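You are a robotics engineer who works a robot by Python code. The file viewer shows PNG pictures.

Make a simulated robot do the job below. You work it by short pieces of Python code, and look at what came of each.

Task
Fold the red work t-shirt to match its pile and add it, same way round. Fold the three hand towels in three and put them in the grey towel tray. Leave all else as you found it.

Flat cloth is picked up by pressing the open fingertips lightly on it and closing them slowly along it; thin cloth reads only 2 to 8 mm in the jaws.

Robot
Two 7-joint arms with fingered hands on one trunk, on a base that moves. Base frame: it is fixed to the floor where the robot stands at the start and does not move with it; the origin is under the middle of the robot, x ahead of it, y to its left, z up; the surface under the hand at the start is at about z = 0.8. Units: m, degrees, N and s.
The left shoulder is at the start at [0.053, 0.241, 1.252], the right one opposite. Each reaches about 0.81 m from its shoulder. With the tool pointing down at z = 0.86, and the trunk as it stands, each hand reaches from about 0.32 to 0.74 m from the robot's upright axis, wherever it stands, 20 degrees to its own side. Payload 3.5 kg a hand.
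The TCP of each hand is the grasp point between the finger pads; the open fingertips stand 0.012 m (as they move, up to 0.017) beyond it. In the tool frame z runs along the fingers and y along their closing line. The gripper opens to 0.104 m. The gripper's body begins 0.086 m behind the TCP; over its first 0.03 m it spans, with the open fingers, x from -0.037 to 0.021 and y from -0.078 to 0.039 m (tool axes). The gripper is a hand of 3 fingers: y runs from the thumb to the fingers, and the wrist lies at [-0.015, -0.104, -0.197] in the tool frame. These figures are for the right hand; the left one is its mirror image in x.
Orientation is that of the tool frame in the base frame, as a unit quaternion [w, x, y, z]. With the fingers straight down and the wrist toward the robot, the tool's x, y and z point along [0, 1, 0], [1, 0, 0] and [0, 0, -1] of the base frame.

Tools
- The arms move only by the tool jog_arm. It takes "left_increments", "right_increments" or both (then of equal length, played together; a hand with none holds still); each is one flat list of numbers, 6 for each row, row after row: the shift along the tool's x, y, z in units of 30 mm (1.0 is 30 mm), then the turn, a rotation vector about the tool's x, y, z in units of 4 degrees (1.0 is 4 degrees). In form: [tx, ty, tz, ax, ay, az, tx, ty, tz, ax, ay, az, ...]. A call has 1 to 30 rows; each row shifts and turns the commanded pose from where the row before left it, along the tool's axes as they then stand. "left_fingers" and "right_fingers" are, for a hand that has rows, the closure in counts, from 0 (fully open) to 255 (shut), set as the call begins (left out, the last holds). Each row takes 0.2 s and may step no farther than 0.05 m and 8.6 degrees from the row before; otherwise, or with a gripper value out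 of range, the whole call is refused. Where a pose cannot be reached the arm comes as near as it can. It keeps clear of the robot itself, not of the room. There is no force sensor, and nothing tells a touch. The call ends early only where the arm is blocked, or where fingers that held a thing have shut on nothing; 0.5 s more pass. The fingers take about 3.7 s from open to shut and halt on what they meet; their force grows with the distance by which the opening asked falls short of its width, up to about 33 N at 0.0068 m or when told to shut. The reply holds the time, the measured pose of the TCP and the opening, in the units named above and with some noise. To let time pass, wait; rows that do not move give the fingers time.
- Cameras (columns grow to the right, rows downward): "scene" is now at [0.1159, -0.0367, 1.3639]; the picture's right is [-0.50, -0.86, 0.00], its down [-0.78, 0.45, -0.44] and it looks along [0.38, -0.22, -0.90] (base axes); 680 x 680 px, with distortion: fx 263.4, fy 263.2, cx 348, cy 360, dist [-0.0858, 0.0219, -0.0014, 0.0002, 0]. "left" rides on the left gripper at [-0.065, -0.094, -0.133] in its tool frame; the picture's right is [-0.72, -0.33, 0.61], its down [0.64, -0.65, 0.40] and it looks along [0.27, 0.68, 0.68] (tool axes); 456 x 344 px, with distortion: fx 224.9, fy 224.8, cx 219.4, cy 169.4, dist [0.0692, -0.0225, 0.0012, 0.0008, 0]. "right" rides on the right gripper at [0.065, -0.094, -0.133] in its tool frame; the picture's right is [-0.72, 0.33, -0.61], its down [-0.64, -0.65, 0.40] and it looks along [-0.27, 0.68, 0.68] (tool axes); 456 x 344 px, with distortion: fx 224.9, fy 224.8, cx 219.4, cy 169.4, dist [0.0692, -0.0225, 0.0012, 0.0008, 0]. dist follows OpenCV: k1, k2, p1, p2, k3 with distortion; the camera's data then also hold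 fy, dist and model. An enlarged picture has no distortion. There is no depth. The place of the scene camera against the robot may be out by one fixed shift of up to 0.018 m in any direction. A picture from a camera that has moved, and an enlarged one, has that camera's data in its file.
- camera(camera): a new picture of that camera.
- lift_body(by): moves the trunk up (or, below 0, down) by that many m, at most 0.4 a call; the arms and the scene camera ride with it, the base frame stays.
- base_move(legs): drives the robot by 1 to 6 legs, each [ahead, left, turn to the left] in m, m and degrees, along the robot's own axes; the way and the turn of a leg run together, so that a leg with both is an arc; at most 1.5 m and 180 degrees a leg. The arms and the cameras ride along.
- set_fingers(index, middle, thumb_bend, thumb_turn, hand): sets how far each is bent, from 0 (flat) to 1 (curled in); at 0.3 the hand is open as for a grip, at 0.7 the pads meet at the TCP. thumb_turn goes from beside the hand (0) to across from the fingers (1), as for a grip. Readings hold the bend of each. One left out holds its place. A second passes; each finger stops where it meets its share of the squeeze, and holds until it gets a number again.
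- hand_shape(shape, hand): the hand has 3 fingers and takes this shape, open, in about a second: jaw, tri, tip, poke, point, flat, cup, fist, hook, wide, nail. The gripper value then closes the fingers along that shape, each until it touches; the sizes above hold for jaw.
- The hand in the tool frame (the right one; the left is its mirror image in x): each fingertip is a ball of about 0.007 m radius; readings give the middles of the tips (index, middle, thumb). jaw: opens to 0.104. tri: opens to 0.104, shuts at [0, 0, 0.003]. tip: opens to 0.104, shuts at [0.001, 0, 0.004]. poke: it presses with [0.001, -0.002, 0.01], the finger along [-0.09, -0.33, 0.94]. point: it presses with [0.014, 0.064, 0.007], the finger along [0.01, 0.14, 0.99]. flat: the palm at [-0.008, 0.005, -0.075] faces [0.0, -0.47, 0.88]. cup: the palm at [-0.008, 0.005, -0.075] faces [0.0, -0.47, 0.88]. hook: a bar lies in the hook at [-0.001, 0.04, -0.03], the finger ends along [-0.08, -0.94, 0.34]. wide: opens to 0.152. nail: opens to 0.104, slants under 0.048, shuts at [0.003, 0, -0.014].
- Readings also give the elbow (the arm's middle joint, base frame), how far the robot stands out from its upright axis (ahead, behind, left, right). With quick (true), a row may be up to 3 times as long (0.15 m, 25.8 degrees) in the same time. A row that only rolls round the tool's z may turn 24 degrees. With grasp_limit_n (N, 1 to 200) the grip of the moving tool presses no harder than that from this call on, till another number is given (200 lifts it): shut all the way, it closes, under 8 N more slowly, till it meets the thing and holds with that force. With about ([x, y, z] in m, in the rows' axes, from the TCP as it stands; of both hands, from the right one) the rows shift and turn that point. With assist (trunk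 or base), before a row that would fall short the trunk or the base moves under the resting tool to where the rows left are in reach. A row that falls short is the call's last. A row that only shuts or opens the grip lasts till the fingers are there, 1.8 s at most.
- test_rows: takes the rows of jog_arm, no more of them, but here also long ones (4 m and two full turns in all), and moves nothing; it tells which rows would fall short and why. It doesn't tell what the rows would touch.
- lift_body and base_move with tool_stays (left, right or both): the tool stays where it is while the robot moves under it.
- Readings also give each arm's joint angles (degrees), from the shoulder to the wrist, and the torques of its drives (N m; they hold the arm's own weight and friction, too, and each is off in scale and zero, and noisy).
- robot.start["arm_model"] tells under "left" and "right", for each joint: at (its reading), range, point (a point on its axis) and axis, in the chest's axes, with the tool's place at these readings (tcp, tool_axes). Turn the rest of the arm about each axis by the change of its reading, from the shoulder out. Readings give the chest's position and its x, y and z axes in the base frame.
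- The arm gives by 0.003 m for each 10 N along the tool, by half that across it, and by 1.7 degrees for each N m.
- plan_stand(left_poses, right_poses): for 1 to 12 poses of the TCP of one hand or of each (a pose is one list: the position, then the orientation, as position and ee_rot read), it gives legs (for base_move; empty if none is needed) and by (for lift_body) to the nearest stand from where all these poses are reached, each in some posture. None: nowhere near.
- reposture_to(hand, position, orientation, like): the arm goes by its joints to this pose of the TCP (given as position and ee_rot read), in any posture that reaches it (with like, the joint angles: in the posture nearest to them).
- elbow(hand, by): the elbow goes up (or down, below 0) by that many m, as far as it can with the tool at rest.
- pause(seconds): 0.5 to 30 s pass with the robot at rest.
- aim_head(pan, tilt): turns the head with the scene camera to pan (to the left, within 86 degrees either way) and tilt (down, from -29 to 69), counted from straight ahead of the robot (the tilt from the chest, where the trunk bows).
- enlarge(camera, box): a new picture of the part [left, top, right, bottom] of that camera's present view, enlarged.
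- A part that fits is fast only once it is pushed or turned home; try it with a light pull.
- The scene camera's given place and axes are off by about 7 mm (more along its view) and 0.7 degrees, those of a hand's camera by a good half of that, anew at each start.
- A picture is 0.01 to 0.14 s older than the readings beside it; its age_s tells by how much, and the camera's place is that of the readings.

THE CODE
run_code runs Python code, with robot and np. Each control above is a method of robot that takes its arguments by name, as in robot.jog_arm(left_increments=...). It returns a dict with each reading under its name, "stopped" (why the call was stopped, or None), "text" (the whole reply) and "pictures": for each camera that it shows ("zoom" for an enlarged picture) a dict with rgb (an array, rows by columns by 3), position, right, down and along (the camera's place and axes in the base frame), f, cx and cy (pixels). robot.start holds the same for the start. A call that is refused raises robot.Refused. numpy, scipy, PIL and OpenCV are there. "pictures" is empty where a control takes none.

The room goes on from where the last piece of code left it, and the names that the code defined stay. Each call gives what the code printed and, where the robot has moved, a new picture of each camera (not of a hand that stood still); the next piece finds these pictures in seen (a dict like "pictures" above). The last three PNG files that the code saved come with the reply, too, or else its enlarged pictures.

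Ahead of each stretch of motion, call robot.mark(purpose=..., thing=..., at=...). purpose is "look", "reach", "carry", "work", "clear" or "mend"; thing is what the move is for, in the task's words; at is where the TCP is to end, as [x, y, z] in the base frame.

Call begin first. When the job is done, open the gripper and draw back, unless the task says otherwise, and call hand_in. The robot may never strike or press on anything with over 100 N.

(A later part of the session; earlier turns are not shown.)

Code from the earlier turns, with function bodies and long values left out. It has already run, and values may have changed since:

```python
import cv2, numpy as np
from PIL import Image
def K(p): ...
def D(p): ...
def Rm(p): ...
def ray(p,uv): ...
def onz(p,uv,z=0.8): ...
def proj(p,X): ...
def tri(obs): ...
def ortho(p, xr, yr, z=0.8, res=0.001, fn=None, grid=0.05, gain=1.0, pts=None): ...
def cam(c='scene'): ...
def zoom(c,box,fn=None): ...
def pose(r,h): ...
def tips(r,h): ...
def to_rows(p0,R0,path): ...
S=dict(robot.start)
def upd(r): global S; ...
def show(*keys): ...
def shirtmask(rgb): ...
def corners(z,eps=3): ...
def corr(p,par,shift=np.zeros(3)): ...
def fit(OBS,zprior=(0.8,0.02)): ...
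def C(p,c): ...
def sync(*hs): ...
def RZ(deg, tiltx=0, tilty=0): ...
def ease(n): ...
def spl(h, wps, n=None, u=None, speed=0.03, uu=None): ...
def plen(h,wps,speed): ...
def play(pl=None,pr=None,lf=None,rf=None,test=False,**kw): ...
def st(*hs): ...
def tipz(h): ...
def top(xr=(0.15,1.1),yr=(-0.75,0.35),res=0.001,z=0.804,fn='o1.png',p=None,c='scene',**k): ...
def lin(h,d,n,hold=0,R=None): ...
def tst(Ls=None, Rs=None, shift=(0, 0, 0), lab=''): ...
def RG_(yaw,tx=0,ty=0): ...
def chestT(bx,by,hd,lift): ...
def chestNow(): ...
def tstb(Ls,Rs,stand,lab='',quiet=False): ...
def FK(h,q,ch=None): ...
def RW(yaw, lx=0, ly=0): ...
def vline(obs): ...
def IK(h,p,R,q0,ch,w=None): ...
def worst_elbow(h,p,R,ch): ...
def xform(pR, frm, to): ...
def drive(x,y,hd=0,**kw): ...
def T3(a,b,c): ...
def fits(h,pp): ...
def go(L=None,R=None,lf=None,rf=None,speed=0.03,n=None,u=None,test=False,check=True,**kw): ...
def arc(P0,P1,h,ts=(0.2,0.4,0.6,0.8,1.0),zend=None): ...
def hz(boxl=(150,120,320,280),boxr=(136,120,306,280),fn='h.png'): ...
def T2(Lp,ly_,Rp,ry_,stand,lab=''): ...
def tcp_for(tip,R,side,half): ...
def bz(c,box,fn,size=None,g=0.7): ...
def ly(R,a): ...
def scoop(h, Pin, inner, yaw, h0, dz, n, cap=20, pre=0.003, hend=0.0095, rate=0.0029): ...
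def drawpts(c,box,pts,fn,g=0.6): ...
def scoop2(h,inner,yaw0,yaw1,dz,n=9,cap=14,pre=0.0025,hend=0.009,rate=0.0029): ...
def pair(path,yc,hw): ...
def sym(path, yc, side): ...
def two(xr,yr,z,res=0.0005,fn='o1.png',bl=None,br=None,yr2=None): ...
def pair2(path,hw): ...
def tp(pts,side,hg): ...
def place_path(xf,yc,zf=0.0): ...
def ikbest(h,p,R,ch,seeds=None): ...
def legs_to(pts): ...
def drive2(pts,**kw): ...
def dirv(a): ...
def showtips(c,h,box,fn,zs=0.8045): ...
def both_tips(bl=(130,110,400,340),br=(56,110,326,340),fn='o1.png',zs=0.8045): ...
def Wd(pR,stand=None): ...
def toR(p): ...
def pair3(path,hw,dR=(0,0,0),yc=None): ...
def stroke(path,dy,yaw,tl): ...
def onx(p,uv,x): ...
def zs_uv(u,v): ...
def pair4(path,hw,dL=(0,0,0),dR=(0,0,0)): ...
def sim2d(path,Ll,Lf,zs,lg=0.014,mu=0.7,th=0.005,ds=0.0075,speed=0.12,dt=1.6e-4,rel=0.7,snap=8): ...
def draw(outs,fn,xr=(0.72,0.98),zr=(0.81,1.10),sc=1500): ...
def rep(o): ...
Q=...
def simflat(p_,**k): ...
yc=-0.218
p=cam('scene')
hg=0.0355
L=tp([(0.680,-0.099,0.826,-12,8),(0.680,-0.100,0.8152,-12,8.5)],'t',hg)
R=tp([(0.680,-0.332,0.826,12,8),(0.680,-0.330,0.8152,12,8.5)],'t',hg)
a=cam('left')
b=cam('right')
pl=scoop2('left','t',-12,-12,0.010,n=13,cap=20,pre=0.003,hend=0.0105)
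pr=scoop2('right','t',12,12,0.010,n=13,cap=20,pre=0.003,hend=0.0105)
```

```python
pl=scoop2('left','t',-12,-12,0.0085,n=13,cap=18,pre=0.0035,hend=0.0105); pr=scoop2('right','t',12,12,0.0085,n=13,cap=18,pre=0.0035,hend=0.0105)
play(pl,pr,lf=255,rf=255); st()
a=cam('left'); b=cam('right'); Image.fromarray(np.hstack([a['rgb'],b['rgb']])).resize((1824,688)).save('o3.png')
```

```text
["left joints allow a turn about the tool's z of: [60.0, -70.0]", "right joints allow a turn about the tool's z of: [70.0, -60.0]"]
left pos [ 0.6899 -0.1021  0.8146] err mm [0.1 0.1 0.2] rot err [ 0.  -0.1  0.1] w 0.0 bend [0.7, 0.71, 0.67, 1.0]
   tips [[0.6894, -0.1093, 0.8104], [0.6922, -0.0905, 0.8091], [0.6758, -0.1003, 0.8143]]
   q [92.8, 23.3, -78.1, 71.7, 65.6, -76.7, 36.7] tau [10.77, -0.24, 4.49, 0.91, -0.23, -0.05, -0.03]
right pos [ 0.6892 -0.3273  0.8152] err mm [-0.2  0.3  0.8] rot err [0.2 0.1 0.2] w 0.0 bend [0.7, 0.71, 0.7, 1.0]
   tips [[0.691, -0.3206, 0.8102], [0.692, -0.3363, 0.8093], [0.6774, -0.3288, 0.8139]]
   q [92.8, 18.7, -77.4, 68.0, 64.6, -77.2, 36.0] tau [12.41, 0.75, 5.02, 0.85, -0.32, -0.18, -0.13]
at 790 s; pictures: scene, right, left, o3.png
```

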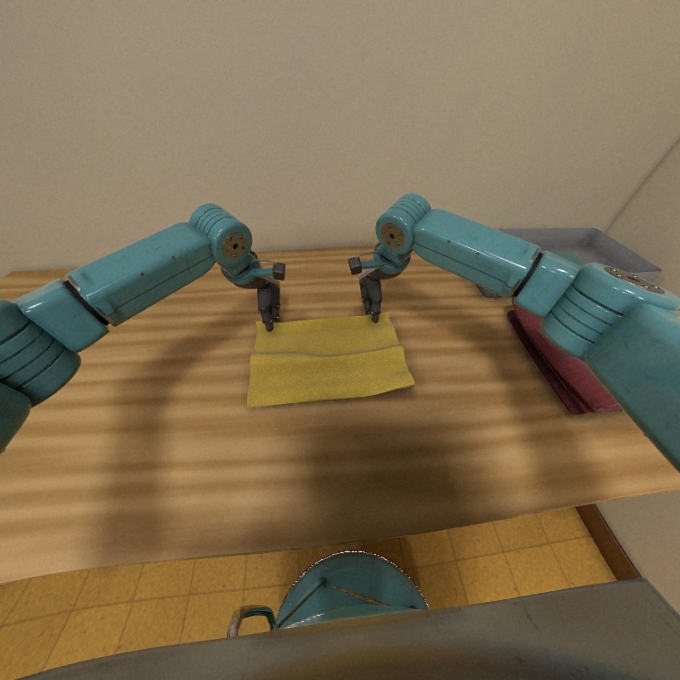

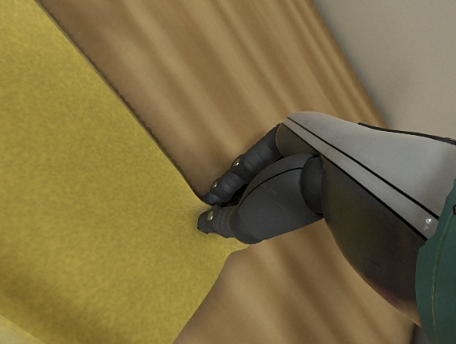

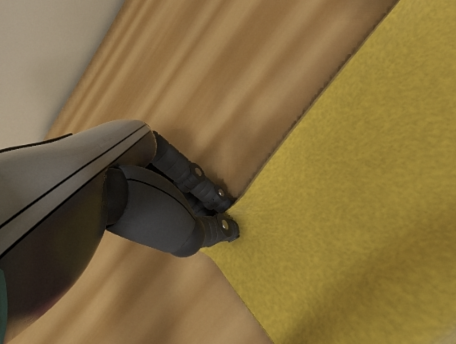

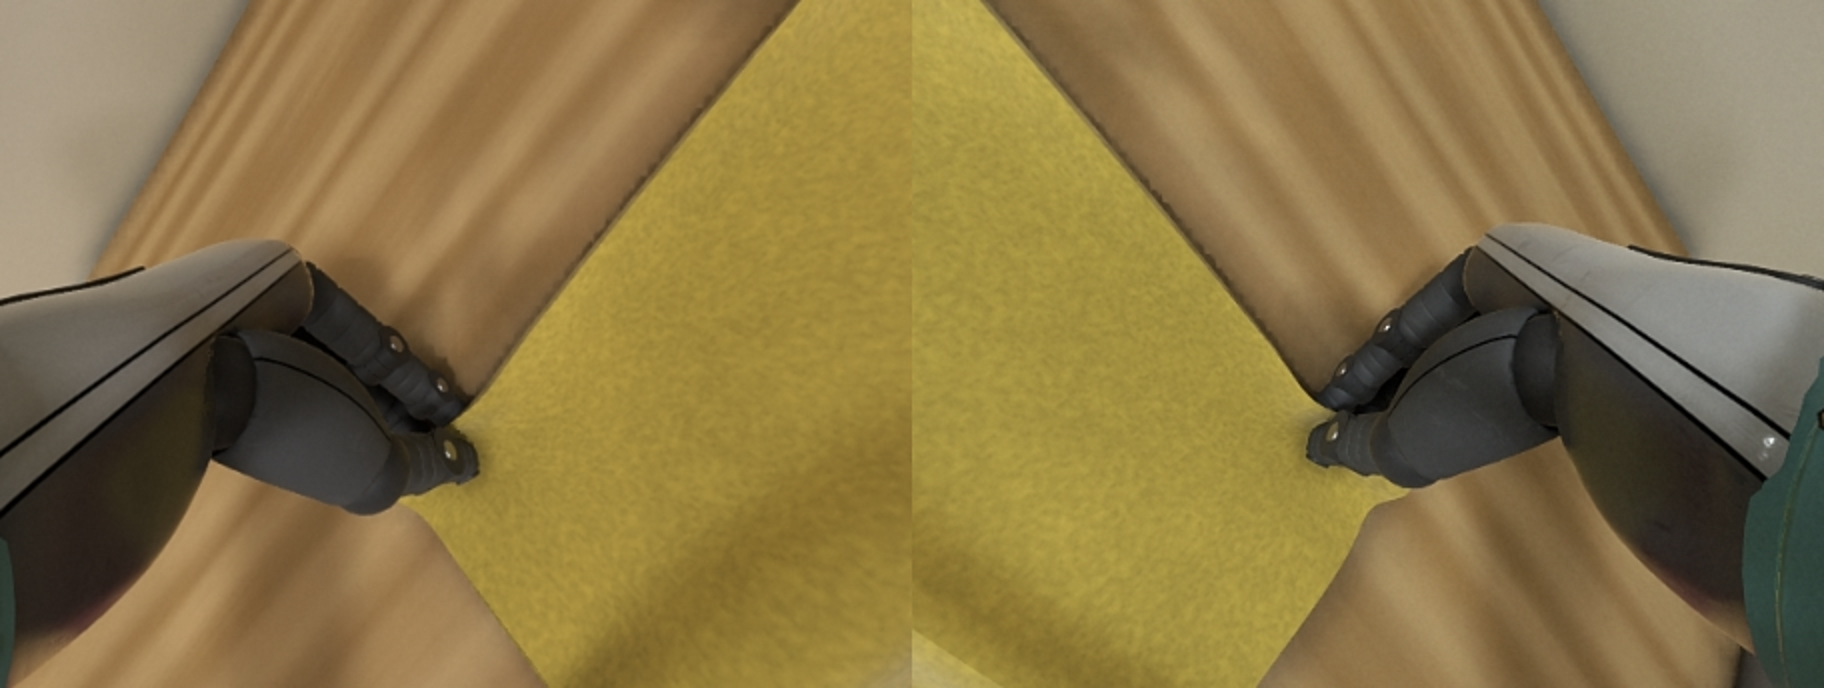

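```python
pz=C(zoom('scene',[235,270,430,430]),'scene'); Image.fromarray(np.clip(pz['rgb']*1.3,0,255).astype(np.uint8)).resize((1360,1360),Image.LANCZOS).save('o2.png')
top((0.45,0.78),(-0.42,-0.02),0.0005,0.808,'o1.png',pz)
```

```text
at 790 s; pictures: o2.png, o1.png
```

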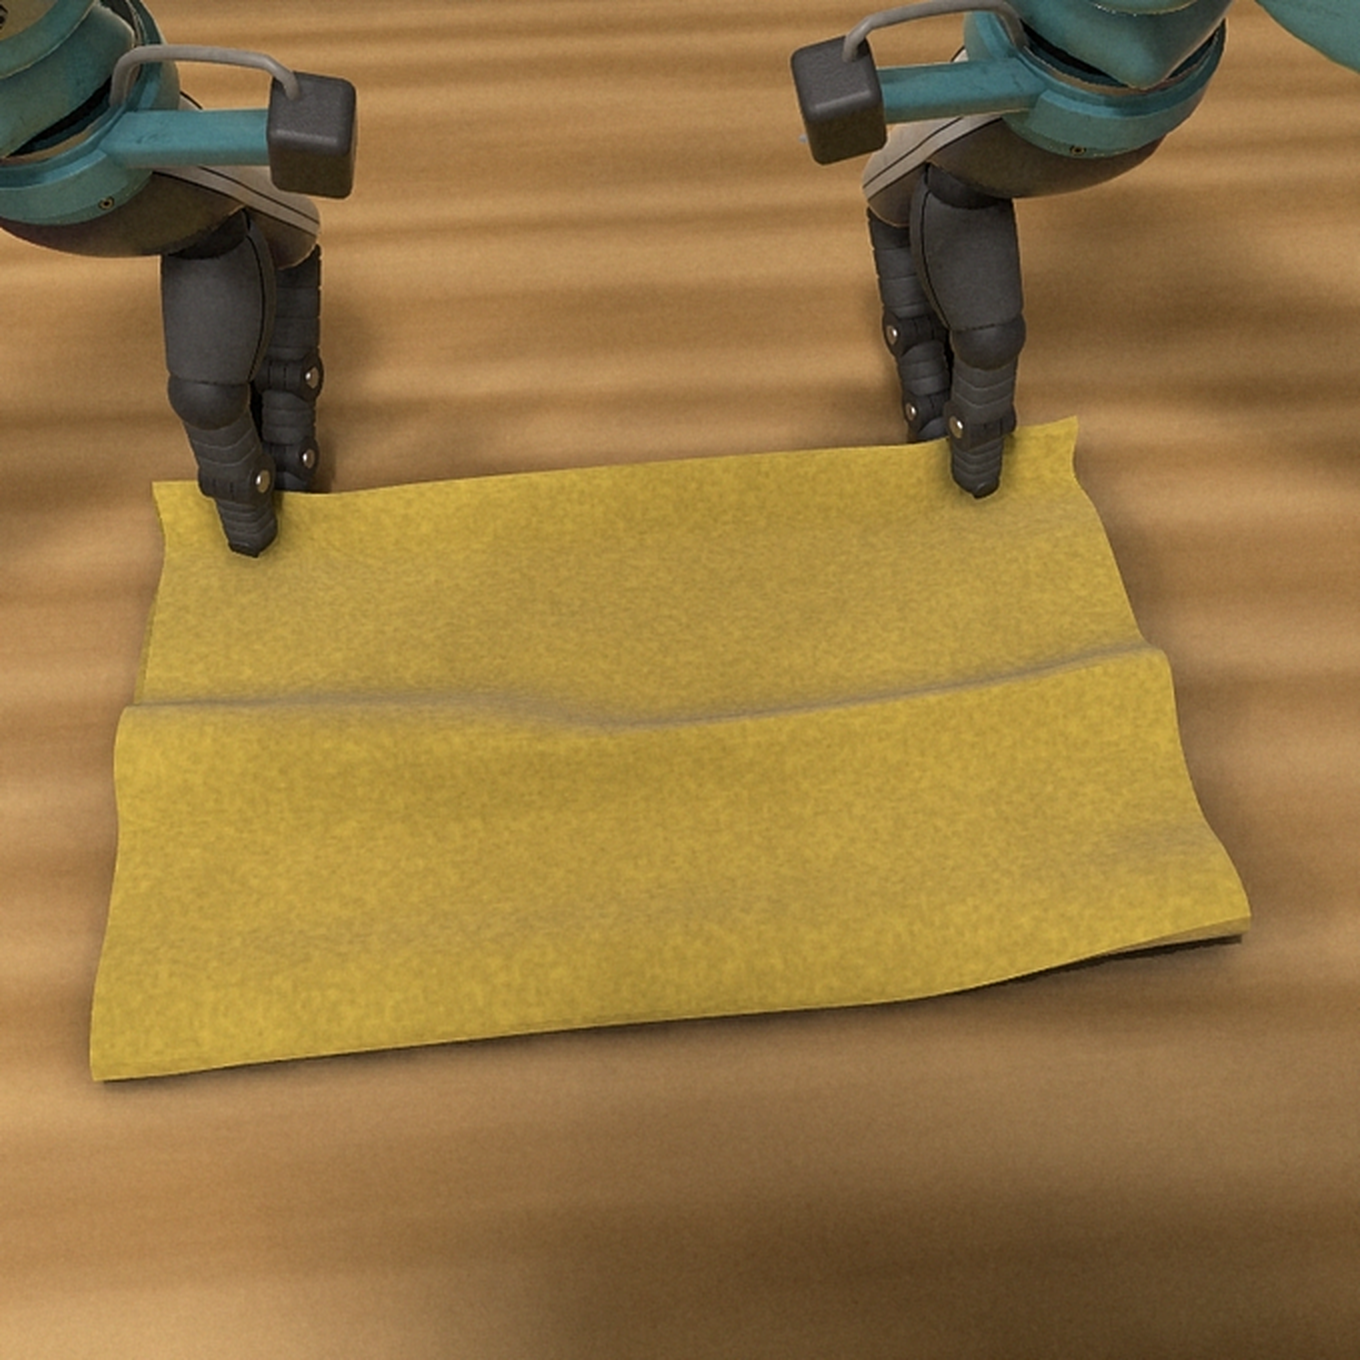

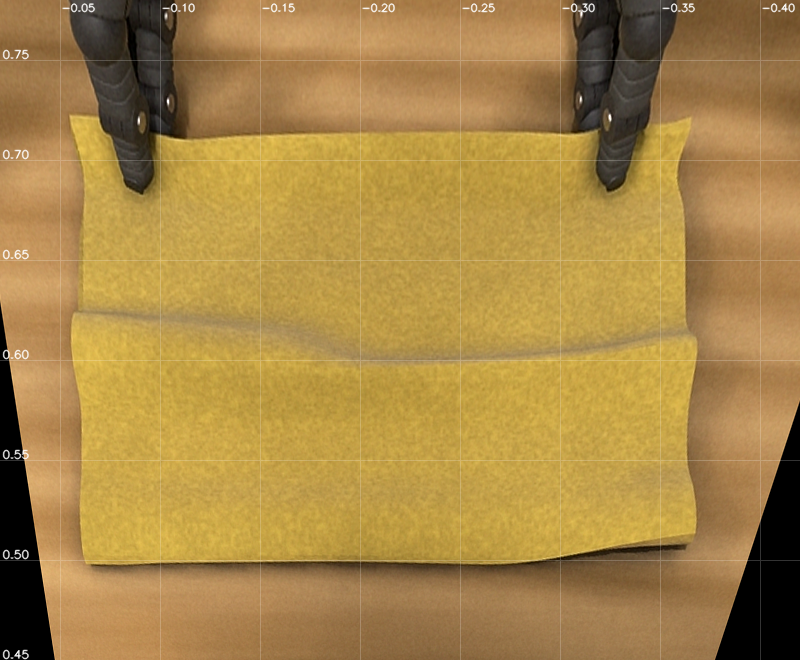

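```python
yc=-0.215
L,R=pair2([(0.685,yc,0.84,12,12),(0.66,yc,0.90,12,4),(0.62,yc,0.975,12,-4)],0.1135)
go(L,R,n=8); st()
pz=C(zoom('scene',[200,130,480,410]),'scene'); Image.fromarray(np.clip(pz['rgb']*1.3,0,255).astype(np.uint8)).resize((1360,1360),Image.LANCZOS).save('o2.png')
```

```text
TEST: every row is in reach
["left joints allow a turn about the tool's z of: [150.0, -150.0]", "right joints allow a turn about the tool's z of: [150.0, -140.0]"]
left pos [ 0.62   -0.1016  0.9747] err mm [ 0.  -0.1 -0.3] rot err [0.1 0.  0.1] w 0.0 bend [0.69, 0.71, 0.68, 1.0]
   tips [[0.6224, -0.1095, 0.9712], [0.6255, -0.0923, 0.9709], [0.6077, -0.0996, 0.9707]]
   q [103.0, 39.3, -70.9, 113.7, 58.8, -86.8, 58.9] tau [9.16, 0.4, 5.51, 0.39, -0.52, -0.11, 0.03]
right pos [ 0.6202 -0.3284  0.9756] err mm [0.2 0.1 0.6] rot err [ 0.1 -0.2  0.1] w 0.0 bend [0.7, 0.71, 0.7, 1.0]
   tips [[0.6236, -0.3214, 0.972], [0.6254, -0.3387, 0.9708], [0.6104, -0.3292, 0.971]]
   q [102.8, 35.0, -70.7, 111.3, 57.7, -87.4, 58.6] tau [10.65, 0.93, 6.93, 0.11, -0.49, -0.17, -0.16]
at 792 s; pictures: scene, right, left, o2.png
```

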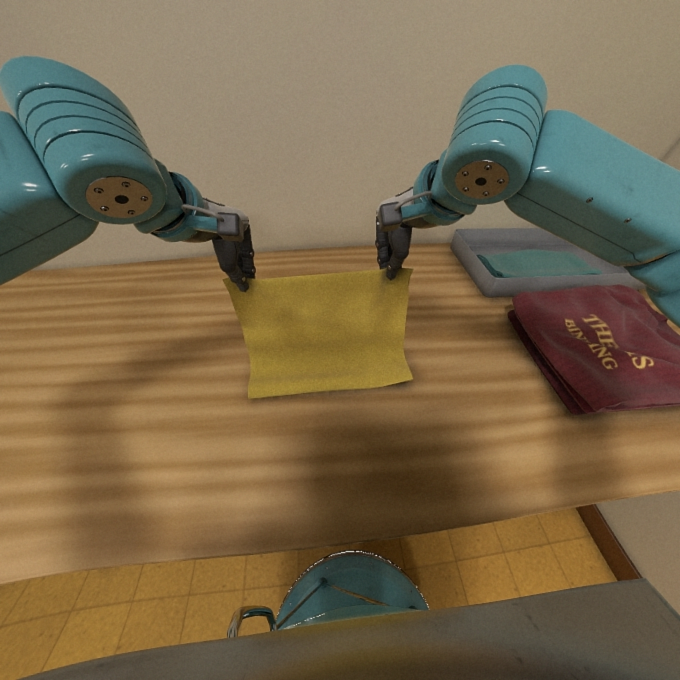

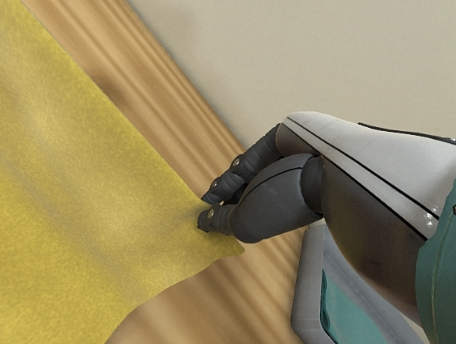

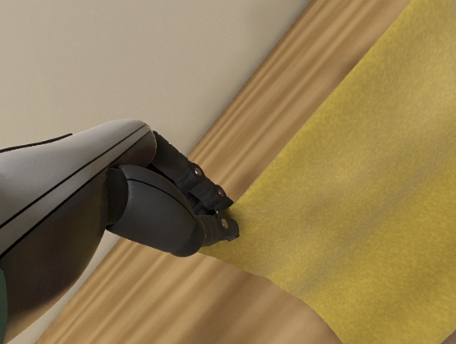

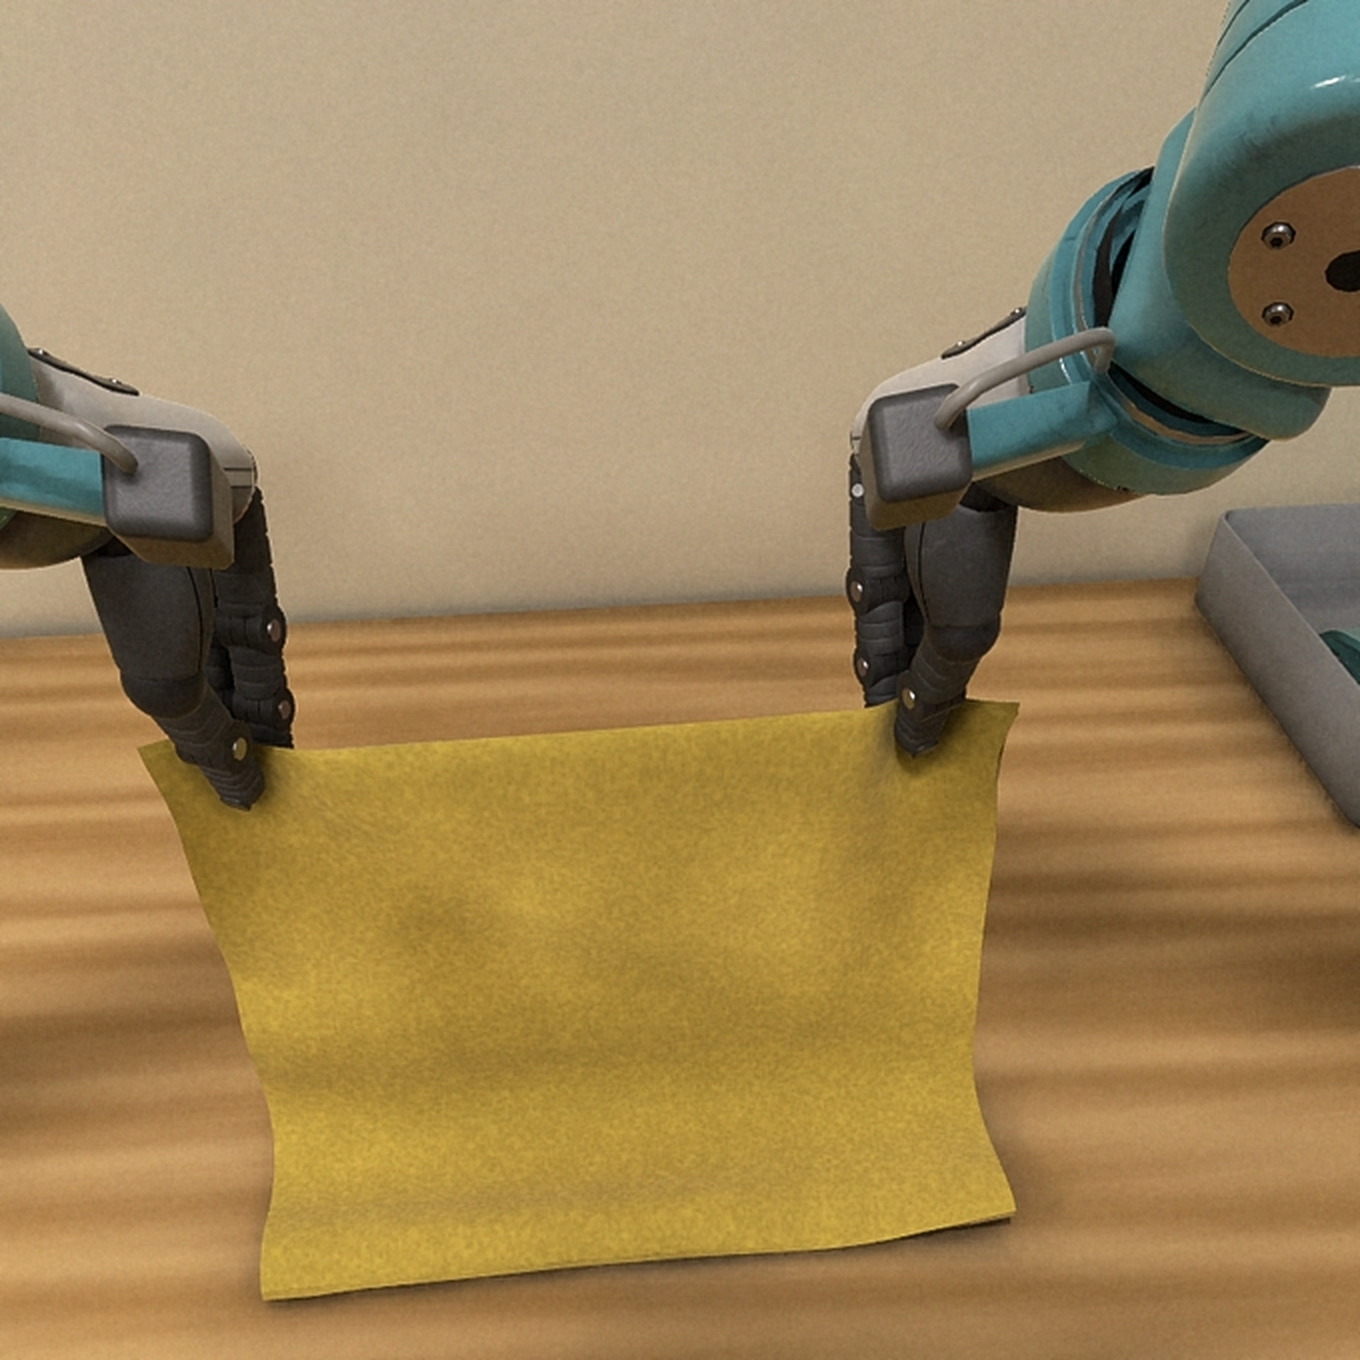

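```python
L,R=pair2([(0.615,yc,1.05,12,-9),(0.65,yc,1.13,12,-16),(0.70,yc,1.175,12,-21)],0.1145)
go(L,R,n=9); st()
robot.pause(seconds=0.5) if False else None
pz=C(zoom('scene',[150,20,530,400]),'scene'); Image.fromarray(np.clip(pz['rgb']*1.3,0,255).astype(np.uint8)).save('o2.png')
```

```text
TEST: every row is in reach
["left joints allow a turn about the tool's z of: [90.0, -100.0]", "right joints allow a turn about the tool's z of: [90.0, -80.0]"]
left pos [ 0.6999 -0.1005  1.1741] err mm [-0.1 -0.  -0.9] rot err [ 0.3 -0.2 -0. ] w 0.0 bend [0.69, 0.71, 0.68, 1.0]
   tips [[0.7045, -0.1077, 1.1712], [0.7062, -0.0912, 1.172], [0.6898, -0.0988, 1.1676]]
   q [120.3, 29.1, -64.5, 88.5, 57.8, -84.8, 41.8] tau [9.72, 0.83, 4.68, -0.26, -0.95, 0.1, 0.02]
right pos [ 0.6994 -0.3287  1.1743] err mm [-0.6  0.8 -0.7] rot err [ 0.2  0.1 -0. ] w 0.0 bend [0.69, 0.71, 0.71, 1.0]
   tips [[0.7043, -0.3215, 1.1706], [0.7058, -0.339, 1.1711], [0.6923, -0.3295, 1.1675]]
   q [120.2, 25.2, -64.4, 86.1, 56.8, -84.3, 41.8] tau [11.04, 1.85, 5.62, 0.0, -0.86, 0.17, -0.11]
at 797 s; pictures: scene, right, left, o2.png
```

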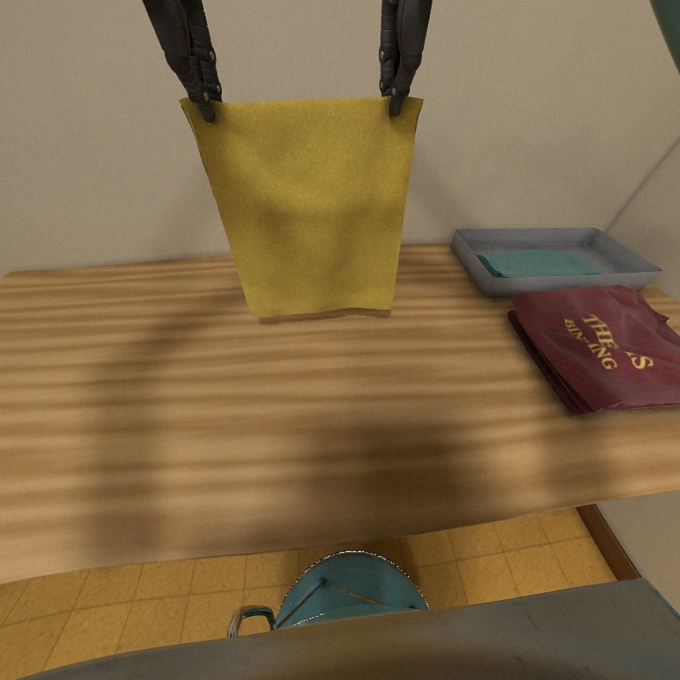

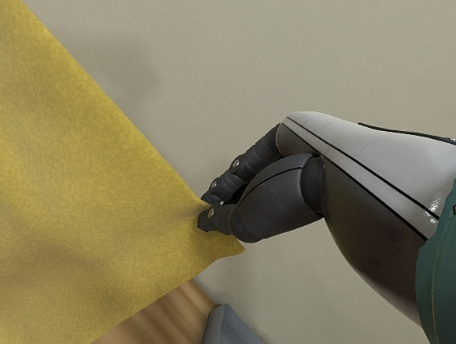

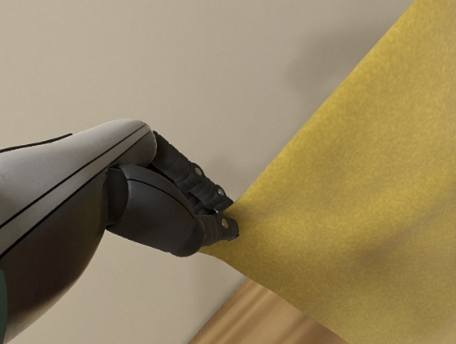

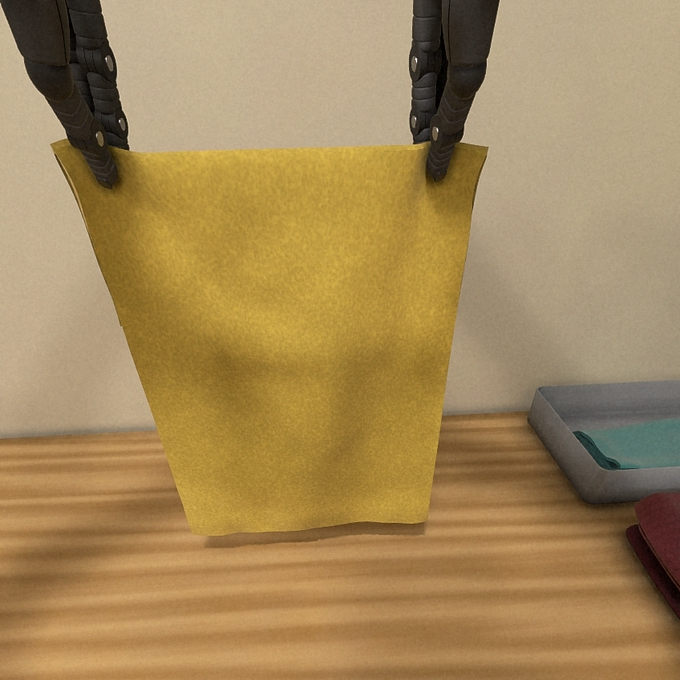

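```python
pz=C(zoom('scene',[150,20,530,400]),'scene'); Image.fromarray(np.clip(pz['rgb']*1.3,0,255).astype(np.uint8)).resize((1360,1360),Image.LANCZOS).save('o2.png')
for lab,uv in (('BL',(193,534)),('BR',(427,521)),('BM',(310,529)),('TL',(52,144)),('TR',(487,147)),('TM',(270,149)),('flapL',(120,326)),('flapR',(455,320))):
    print(lab,[np.round(onx(pz,uv,x),3) for x in (0.69,0.70,0.71)])
```

```text
BL [array([ 0.69 , -0.068,  0.844]), array([ 0.7  , -0.064,  0.835]), array([ 0.71 , -0.061,  0.827])]
BR [array([ 0.69 , -0.364,  0.838]), array([ 0.7  , -0.368,  0.829]), array([ 0.71 , -0.371,  0.821])]
BM [array([ 0.69 , -0.212,  0.838]), array([ 0.7  , -0.212,  0.83 ]), array([ 0.71 , -0.212,  0.821])]
TL [array([ 0.69 , -0.071,  1.175]), array([ 0.7  , -0.067,  1.175]), array([ 0.71 , -0.064,  1.174])]
TR [array([ 0.69 , -0.361,  1.172]), array([ 0.7  , -0.365,  1.172]), array([ 0.71 , -0.368,  1.171])]
TM [array([ 0.69 , -0.21 ,  1.172]), array([ 0.7  , -0.21 ,  1.172]), array([ 0.71 , -0.21 ,  1.171])]
flapL [array([ 0.69 , -0.072,  1.071]), array([ 0.7  , -0.068,  1.068]), array([ 0.71 , -0.065,  1.065])]
flapR [array([ 0.69 , -0.358,  1.067]), array([ 0.7  , -0.362,  1.063]), array([ 0.71 , -0.365,  1.06 ])]
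at 800 s; pictures: o2.png
```

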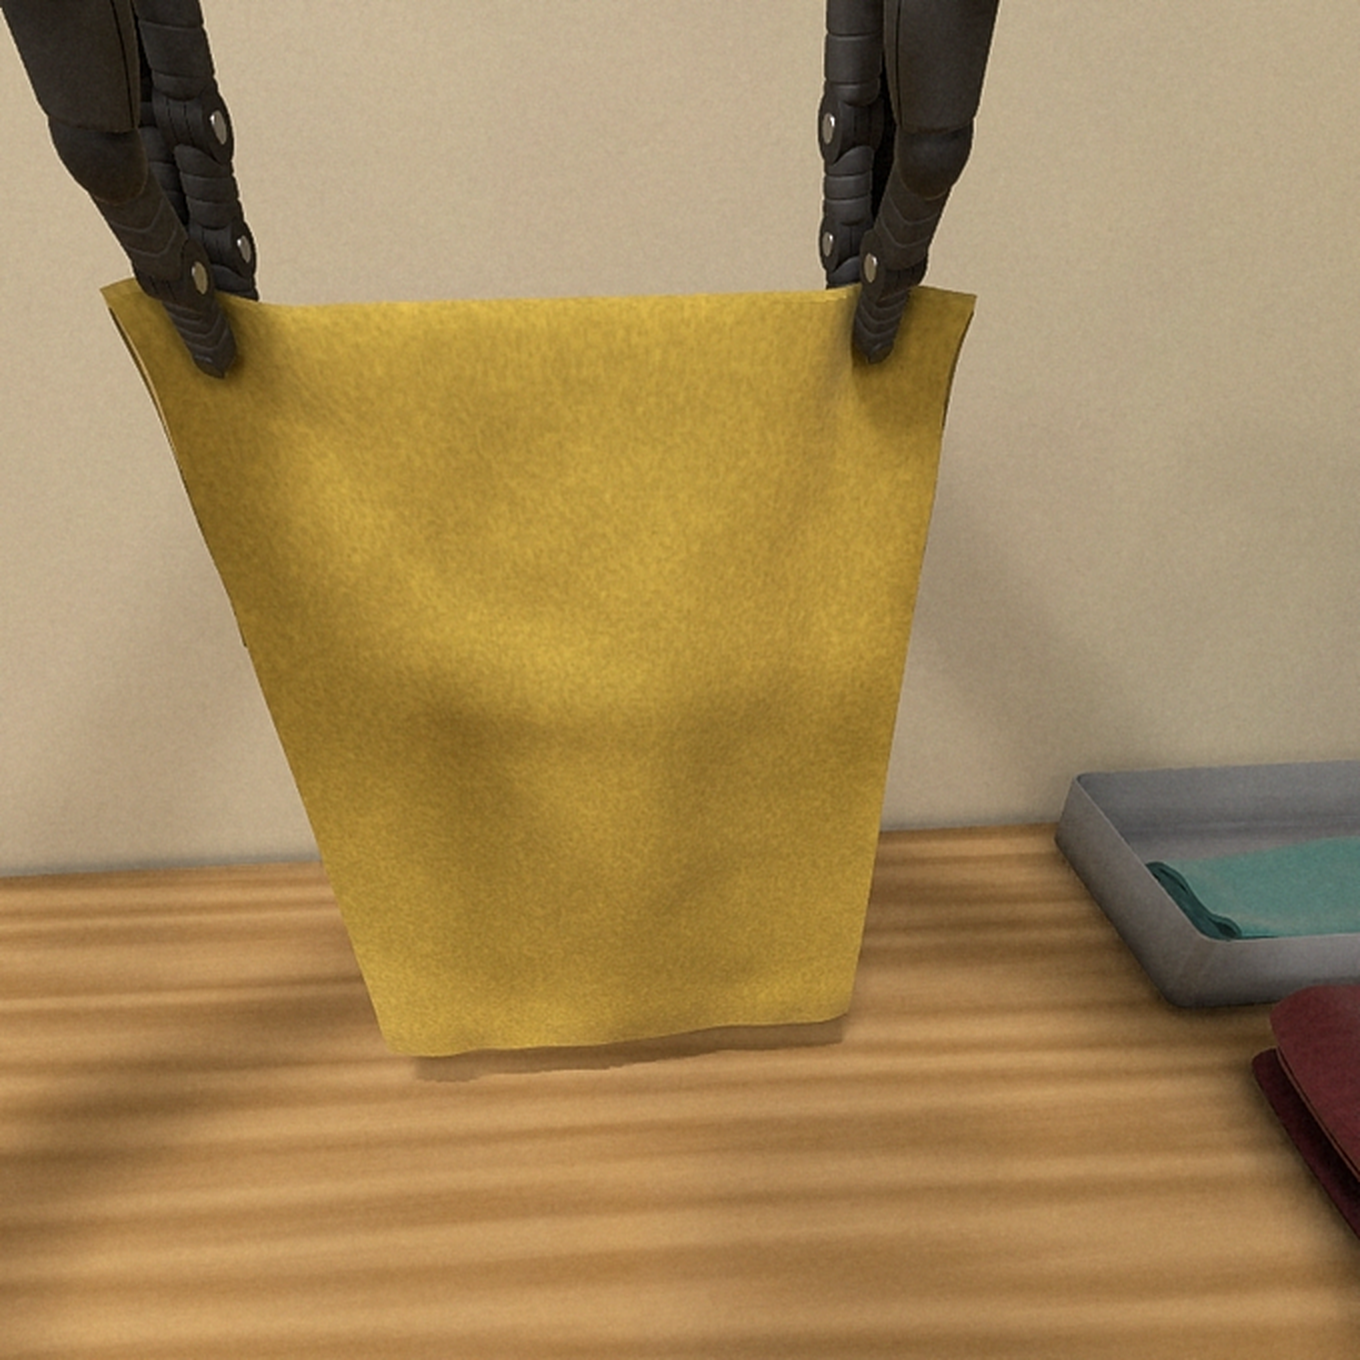

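```python
Z=[(0.63,1.162,-13),(0.586,1.143,-8),(0.60,1.133,-9),(0.625,1.122,-11),(0.655,1.098,-13),(0.682,1.064,-14),(0.694,1.028,-13),(0.686,0.988,-10),(0.657,0.942,-6),(0.615,0.892,-1),(0.578,0.856,4),(0.556,0.837,7)]
L,R=pair2([(x,yc,z,12,l) for x,z,l in Z],0.1145); go(L,R,test=True)
outs=[sim2d([(0.694,1.172)]+[(x-0.006,z-0.002) for x,z,l in Z],0.333,0.11,0.80,th=0.004,speed=0.10,snap=14,lg=lg,mu=mu) for lg,mu in ((0.012,0.4),(0.012,0.8),(0.016,0.5))]
for o in outs: rep(o)
draw(outs,'o2.png',xr=(0.52,0.78),zr=(0.79,1.1))
```

```text
TEST: every row is in reach
tail 0.574 turns [(19, np.float64(0.717)), (44, np.float64(0.541))] end 0.654 top 0.814 N 60
tail 0.575 turns [(19, np.float64(0.718)), (44, np.float64(0.543))] end 0.655 top 0.814 N 60
tail 0.57 turns [(20, np.float64(0.714)), (44, np.float64(0.544))] end 0.655 top 0.817 N 60
at 801 s; pictures: scene, o2.png
```

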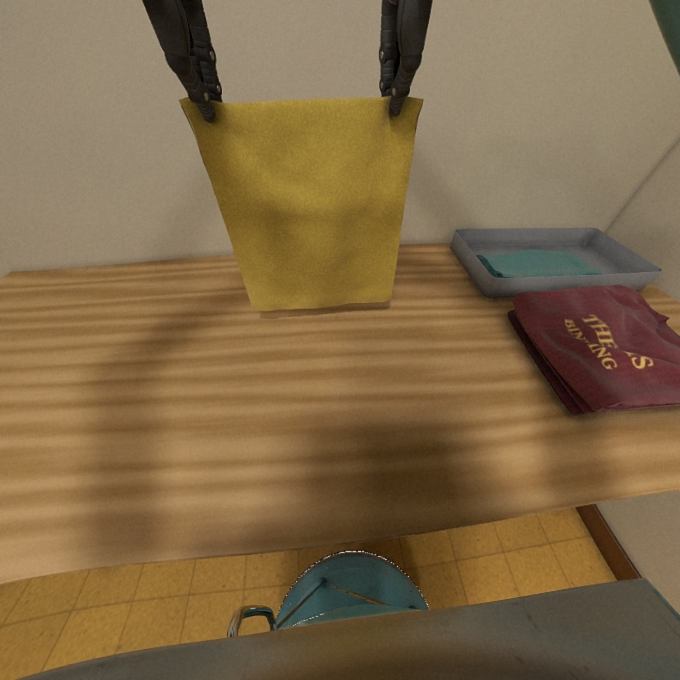

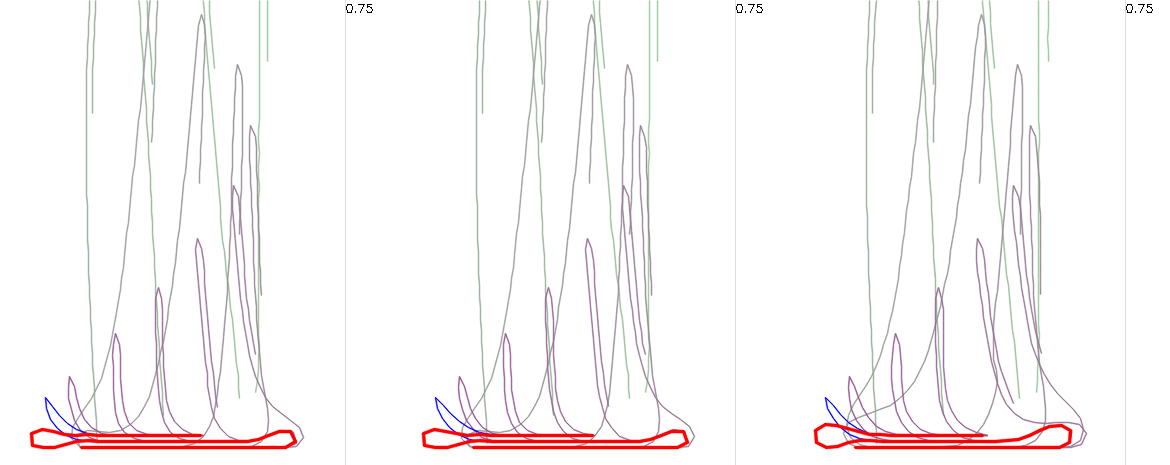

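```python
robot.mark(purpose='mend',thing='yellow hand towel',at=[0.556,-0.215,0.837])
L,R=pair2([(x,yc,z,12,l) for x,z,l in Z[:6]],0.1145); go(L,R,n=15); st()
pz=C(zoom('scene',[200,180,480,420]),'scene'); Image.fromarray(np.clip(pz['rgb']*1.3,0,255).astype(np.uint8)).save('o2.png')
top((0.50,0.78),(-0.42,-0.02),0.0005,0.804,'o1.png',pz)
```

```text
TEST: every row is in reach
["left joints allow a turn about the tool's z of: [110.0, -120.0]", "right joints allow a turn about the tool's z of: [120.0, -110.0]"]
left pos [ 0.6811 -0.1009  1.0639] err mm [-0.9 -0.4 -0.1] rot err [ 0.3 -0.2 -0. ] w 0.0 bend [0.69, 0.71, 0.68, 1.0]
   tips [[0.6835, -0.1083, 1.061], [0.6871, -0.0916, 1.061], [0.6703, -0.0992, 1.0587]]
   q [110.5, 34.6, -68.7, 100.7, 56.6, -83.4, 50.1] tau [9.36, 1.01, 5.49, -0.34, -0.83, -0.01, -0.09]
right pos [ 0.6813 -0.329   1.0638] err mm [-0.7  0.5 -0.2] rot err [ 0.3 -0.1  0.1] w 0.0 bend [0.7, 0.71, 0.71, 1.0]
   tips [[0.6858, -0.3219, 1.0595], [0.6873, -0.3393, 1.0599], [0.6734, -0.3298, 1.0579]]
   q [110.1, 30.3, -68.3, 98.2, 55.3, -83.7, 49.7] tau [10.79, 1.18, 6.32, 0.0, -0.82, -0.01, -0.11]
at 805 s; pictures: scene, right, left, o2.png, o1.png
```

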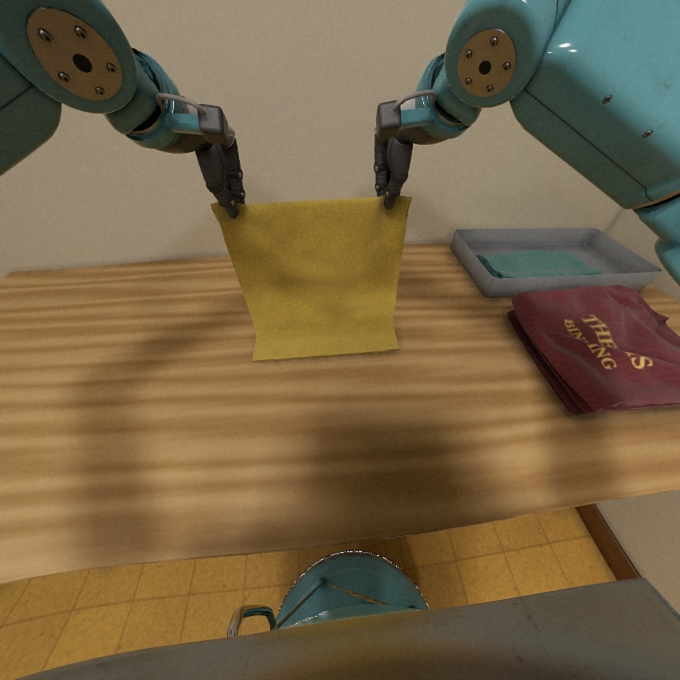

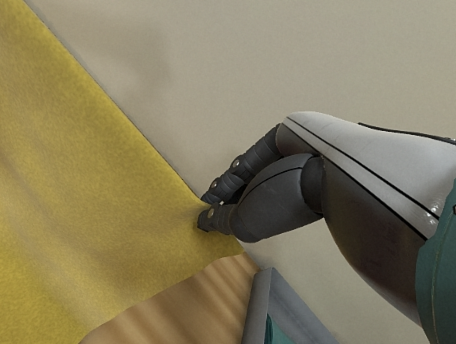

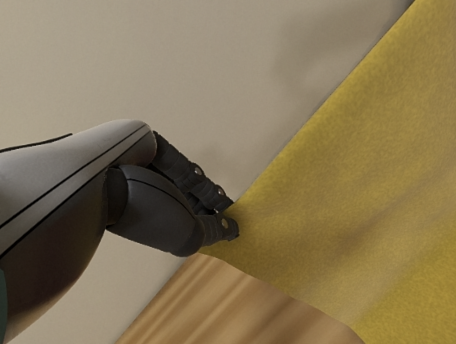

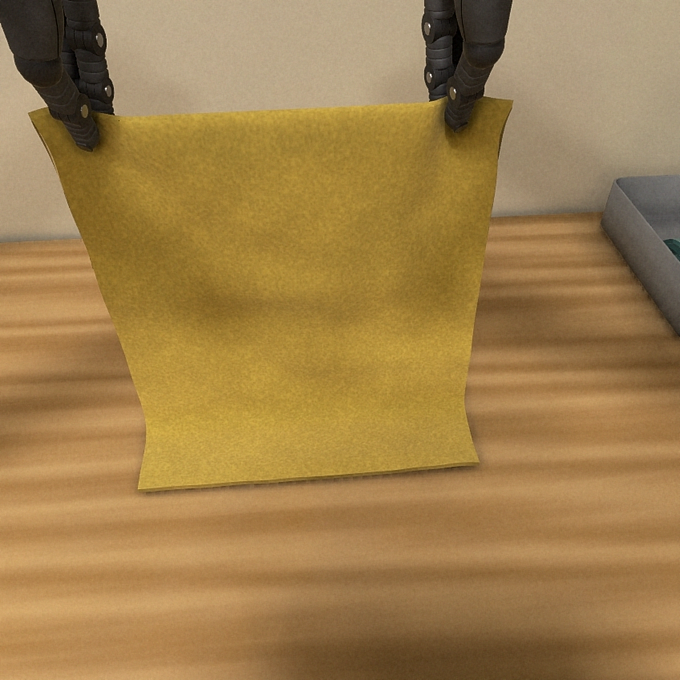

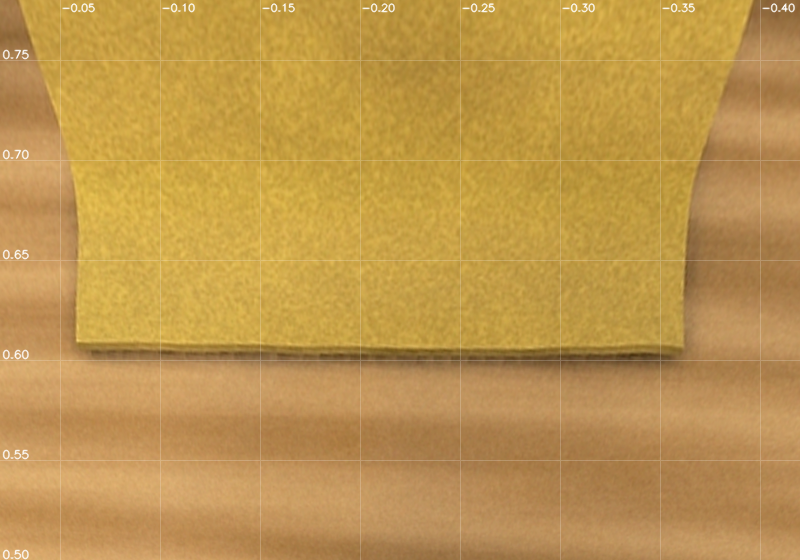

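```python
A=zoom('scene',[240,325,290,375])['rgb']; B=zoom('scene',[365,315,415,365])['rgb']
Image.fromarray(np.clip(np.hstack([A,B])*1.3,0,255).astype(np.uint8)).save('o2.png')
for z in (0.804,0.81,0.815): print(z,onz(pz,(138,488),z).round(3),onz(pz,(478,461),z).round(3))
```

```text
0.804 [[ 0.6   -0.068  0.804]] [[ 0.599 -0.364  0.804]]
0.81 [[ 0.595 -0.07   0.81 ]] [[ 0.594 -0.362  0.81 ]]
0.815 [[ 0.591 -0.072  0.815]] [[ 0.589 -0.36   0.815]]
at 806 s; pictures: o2.png
```

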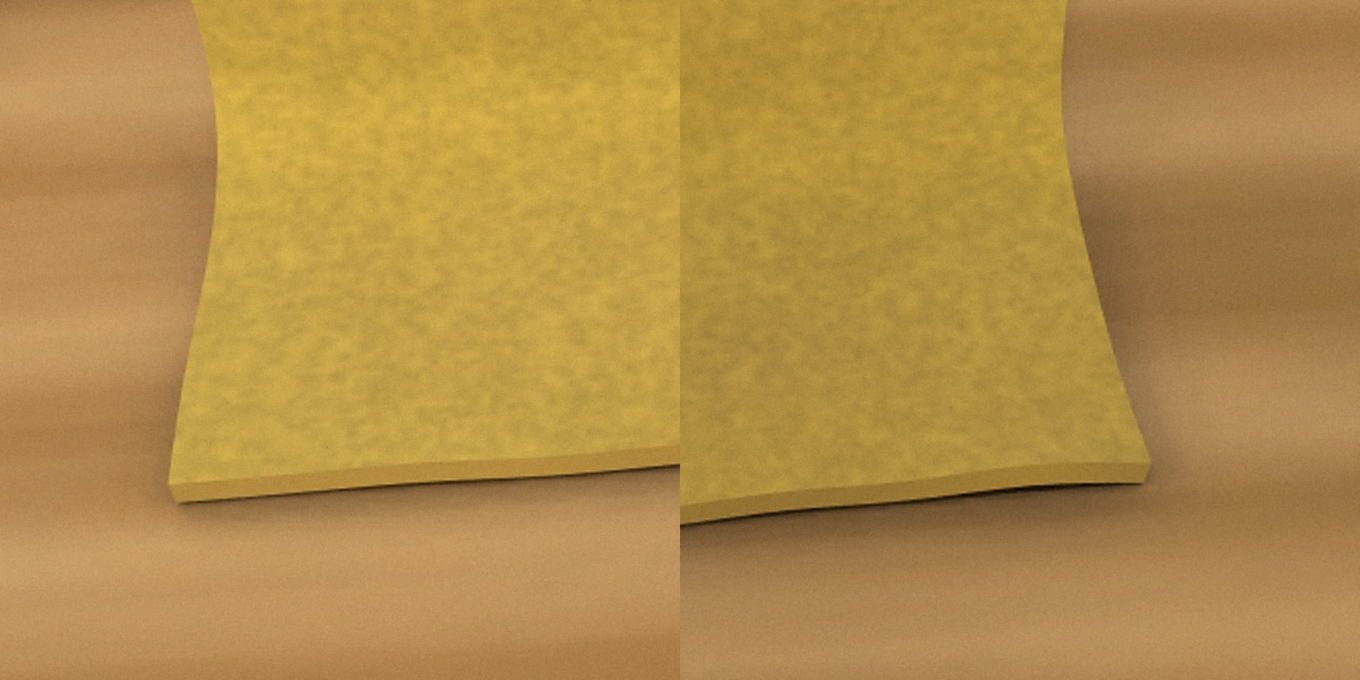

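```python
Z2=[(0.710,1.03,-15),(0.706,0.988,-12),(0.677,0.942,-7),(0.635,0.892,-1),(0.598,0.856,4),(0.578,0.838,7)]
L,R=pair2([(x,yc,z,12,l) for x,z,l in Z2],0.1145); go(L,R,n=15); st(); print(S['right_elbow'])
p=zoom('scene',[220,240,450,420]); Image.fromarray(np.clip(p['rgb']*1.3,0,255).astype(np.uint8)).save('o2.png')
top((0.52,0.80),(-0.42,-0.02),0.0005,0.812,'o1.png',p)
```

```text
TEST: every row is in reach
["left joints allow a turn about the tool's z of: [200.0, -130.0]", "right joints allow a turn about the tool's z of: [150.0, -200.0]"]
left pos [ 0.5779 -0.1006  0.8381] err mm [-0.1 -0.1  0.1] rot err [-0.   0.   0.1] w 0.0 bend [0.7, 0.71, 0.68, 1.0]
   tips [[0.5791, -0.108, 0.8345], [0.5817, -0.0914, 0.832], [0.5644, -0.0985, 0.8353]]
   q [89.2, 41.8, -78.1, 117.1, 53.0, -80.5, 63.5] tau [8.8, 1.72, 5.02, 0.47, -0.29, -0.36, -0.08]
right pos [ 0.578  -0.3288  0.8389] err mm [0.  0.7 0.9] rot err [-0.   0.   0.2] w 0.0 bend [0.7, 0.71, 0.7, 1.0]
   tips [[0.5807, -0.3217, 0.8334], [0.5822, -0.3391, 0.8331], [0.5686, -0.3296, 0.8362]]
   q [88.5, 37.3, -77.1, 114.8, 52.2, -82.0, 63.3] tau [9.7, 1.49, 6.38, 0.98, -0.37, -0.44, -0.18]
[0.397, -0.625, 1.011]
at 810 s; pictures: scene, right, left, o2.png, o1.png
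```

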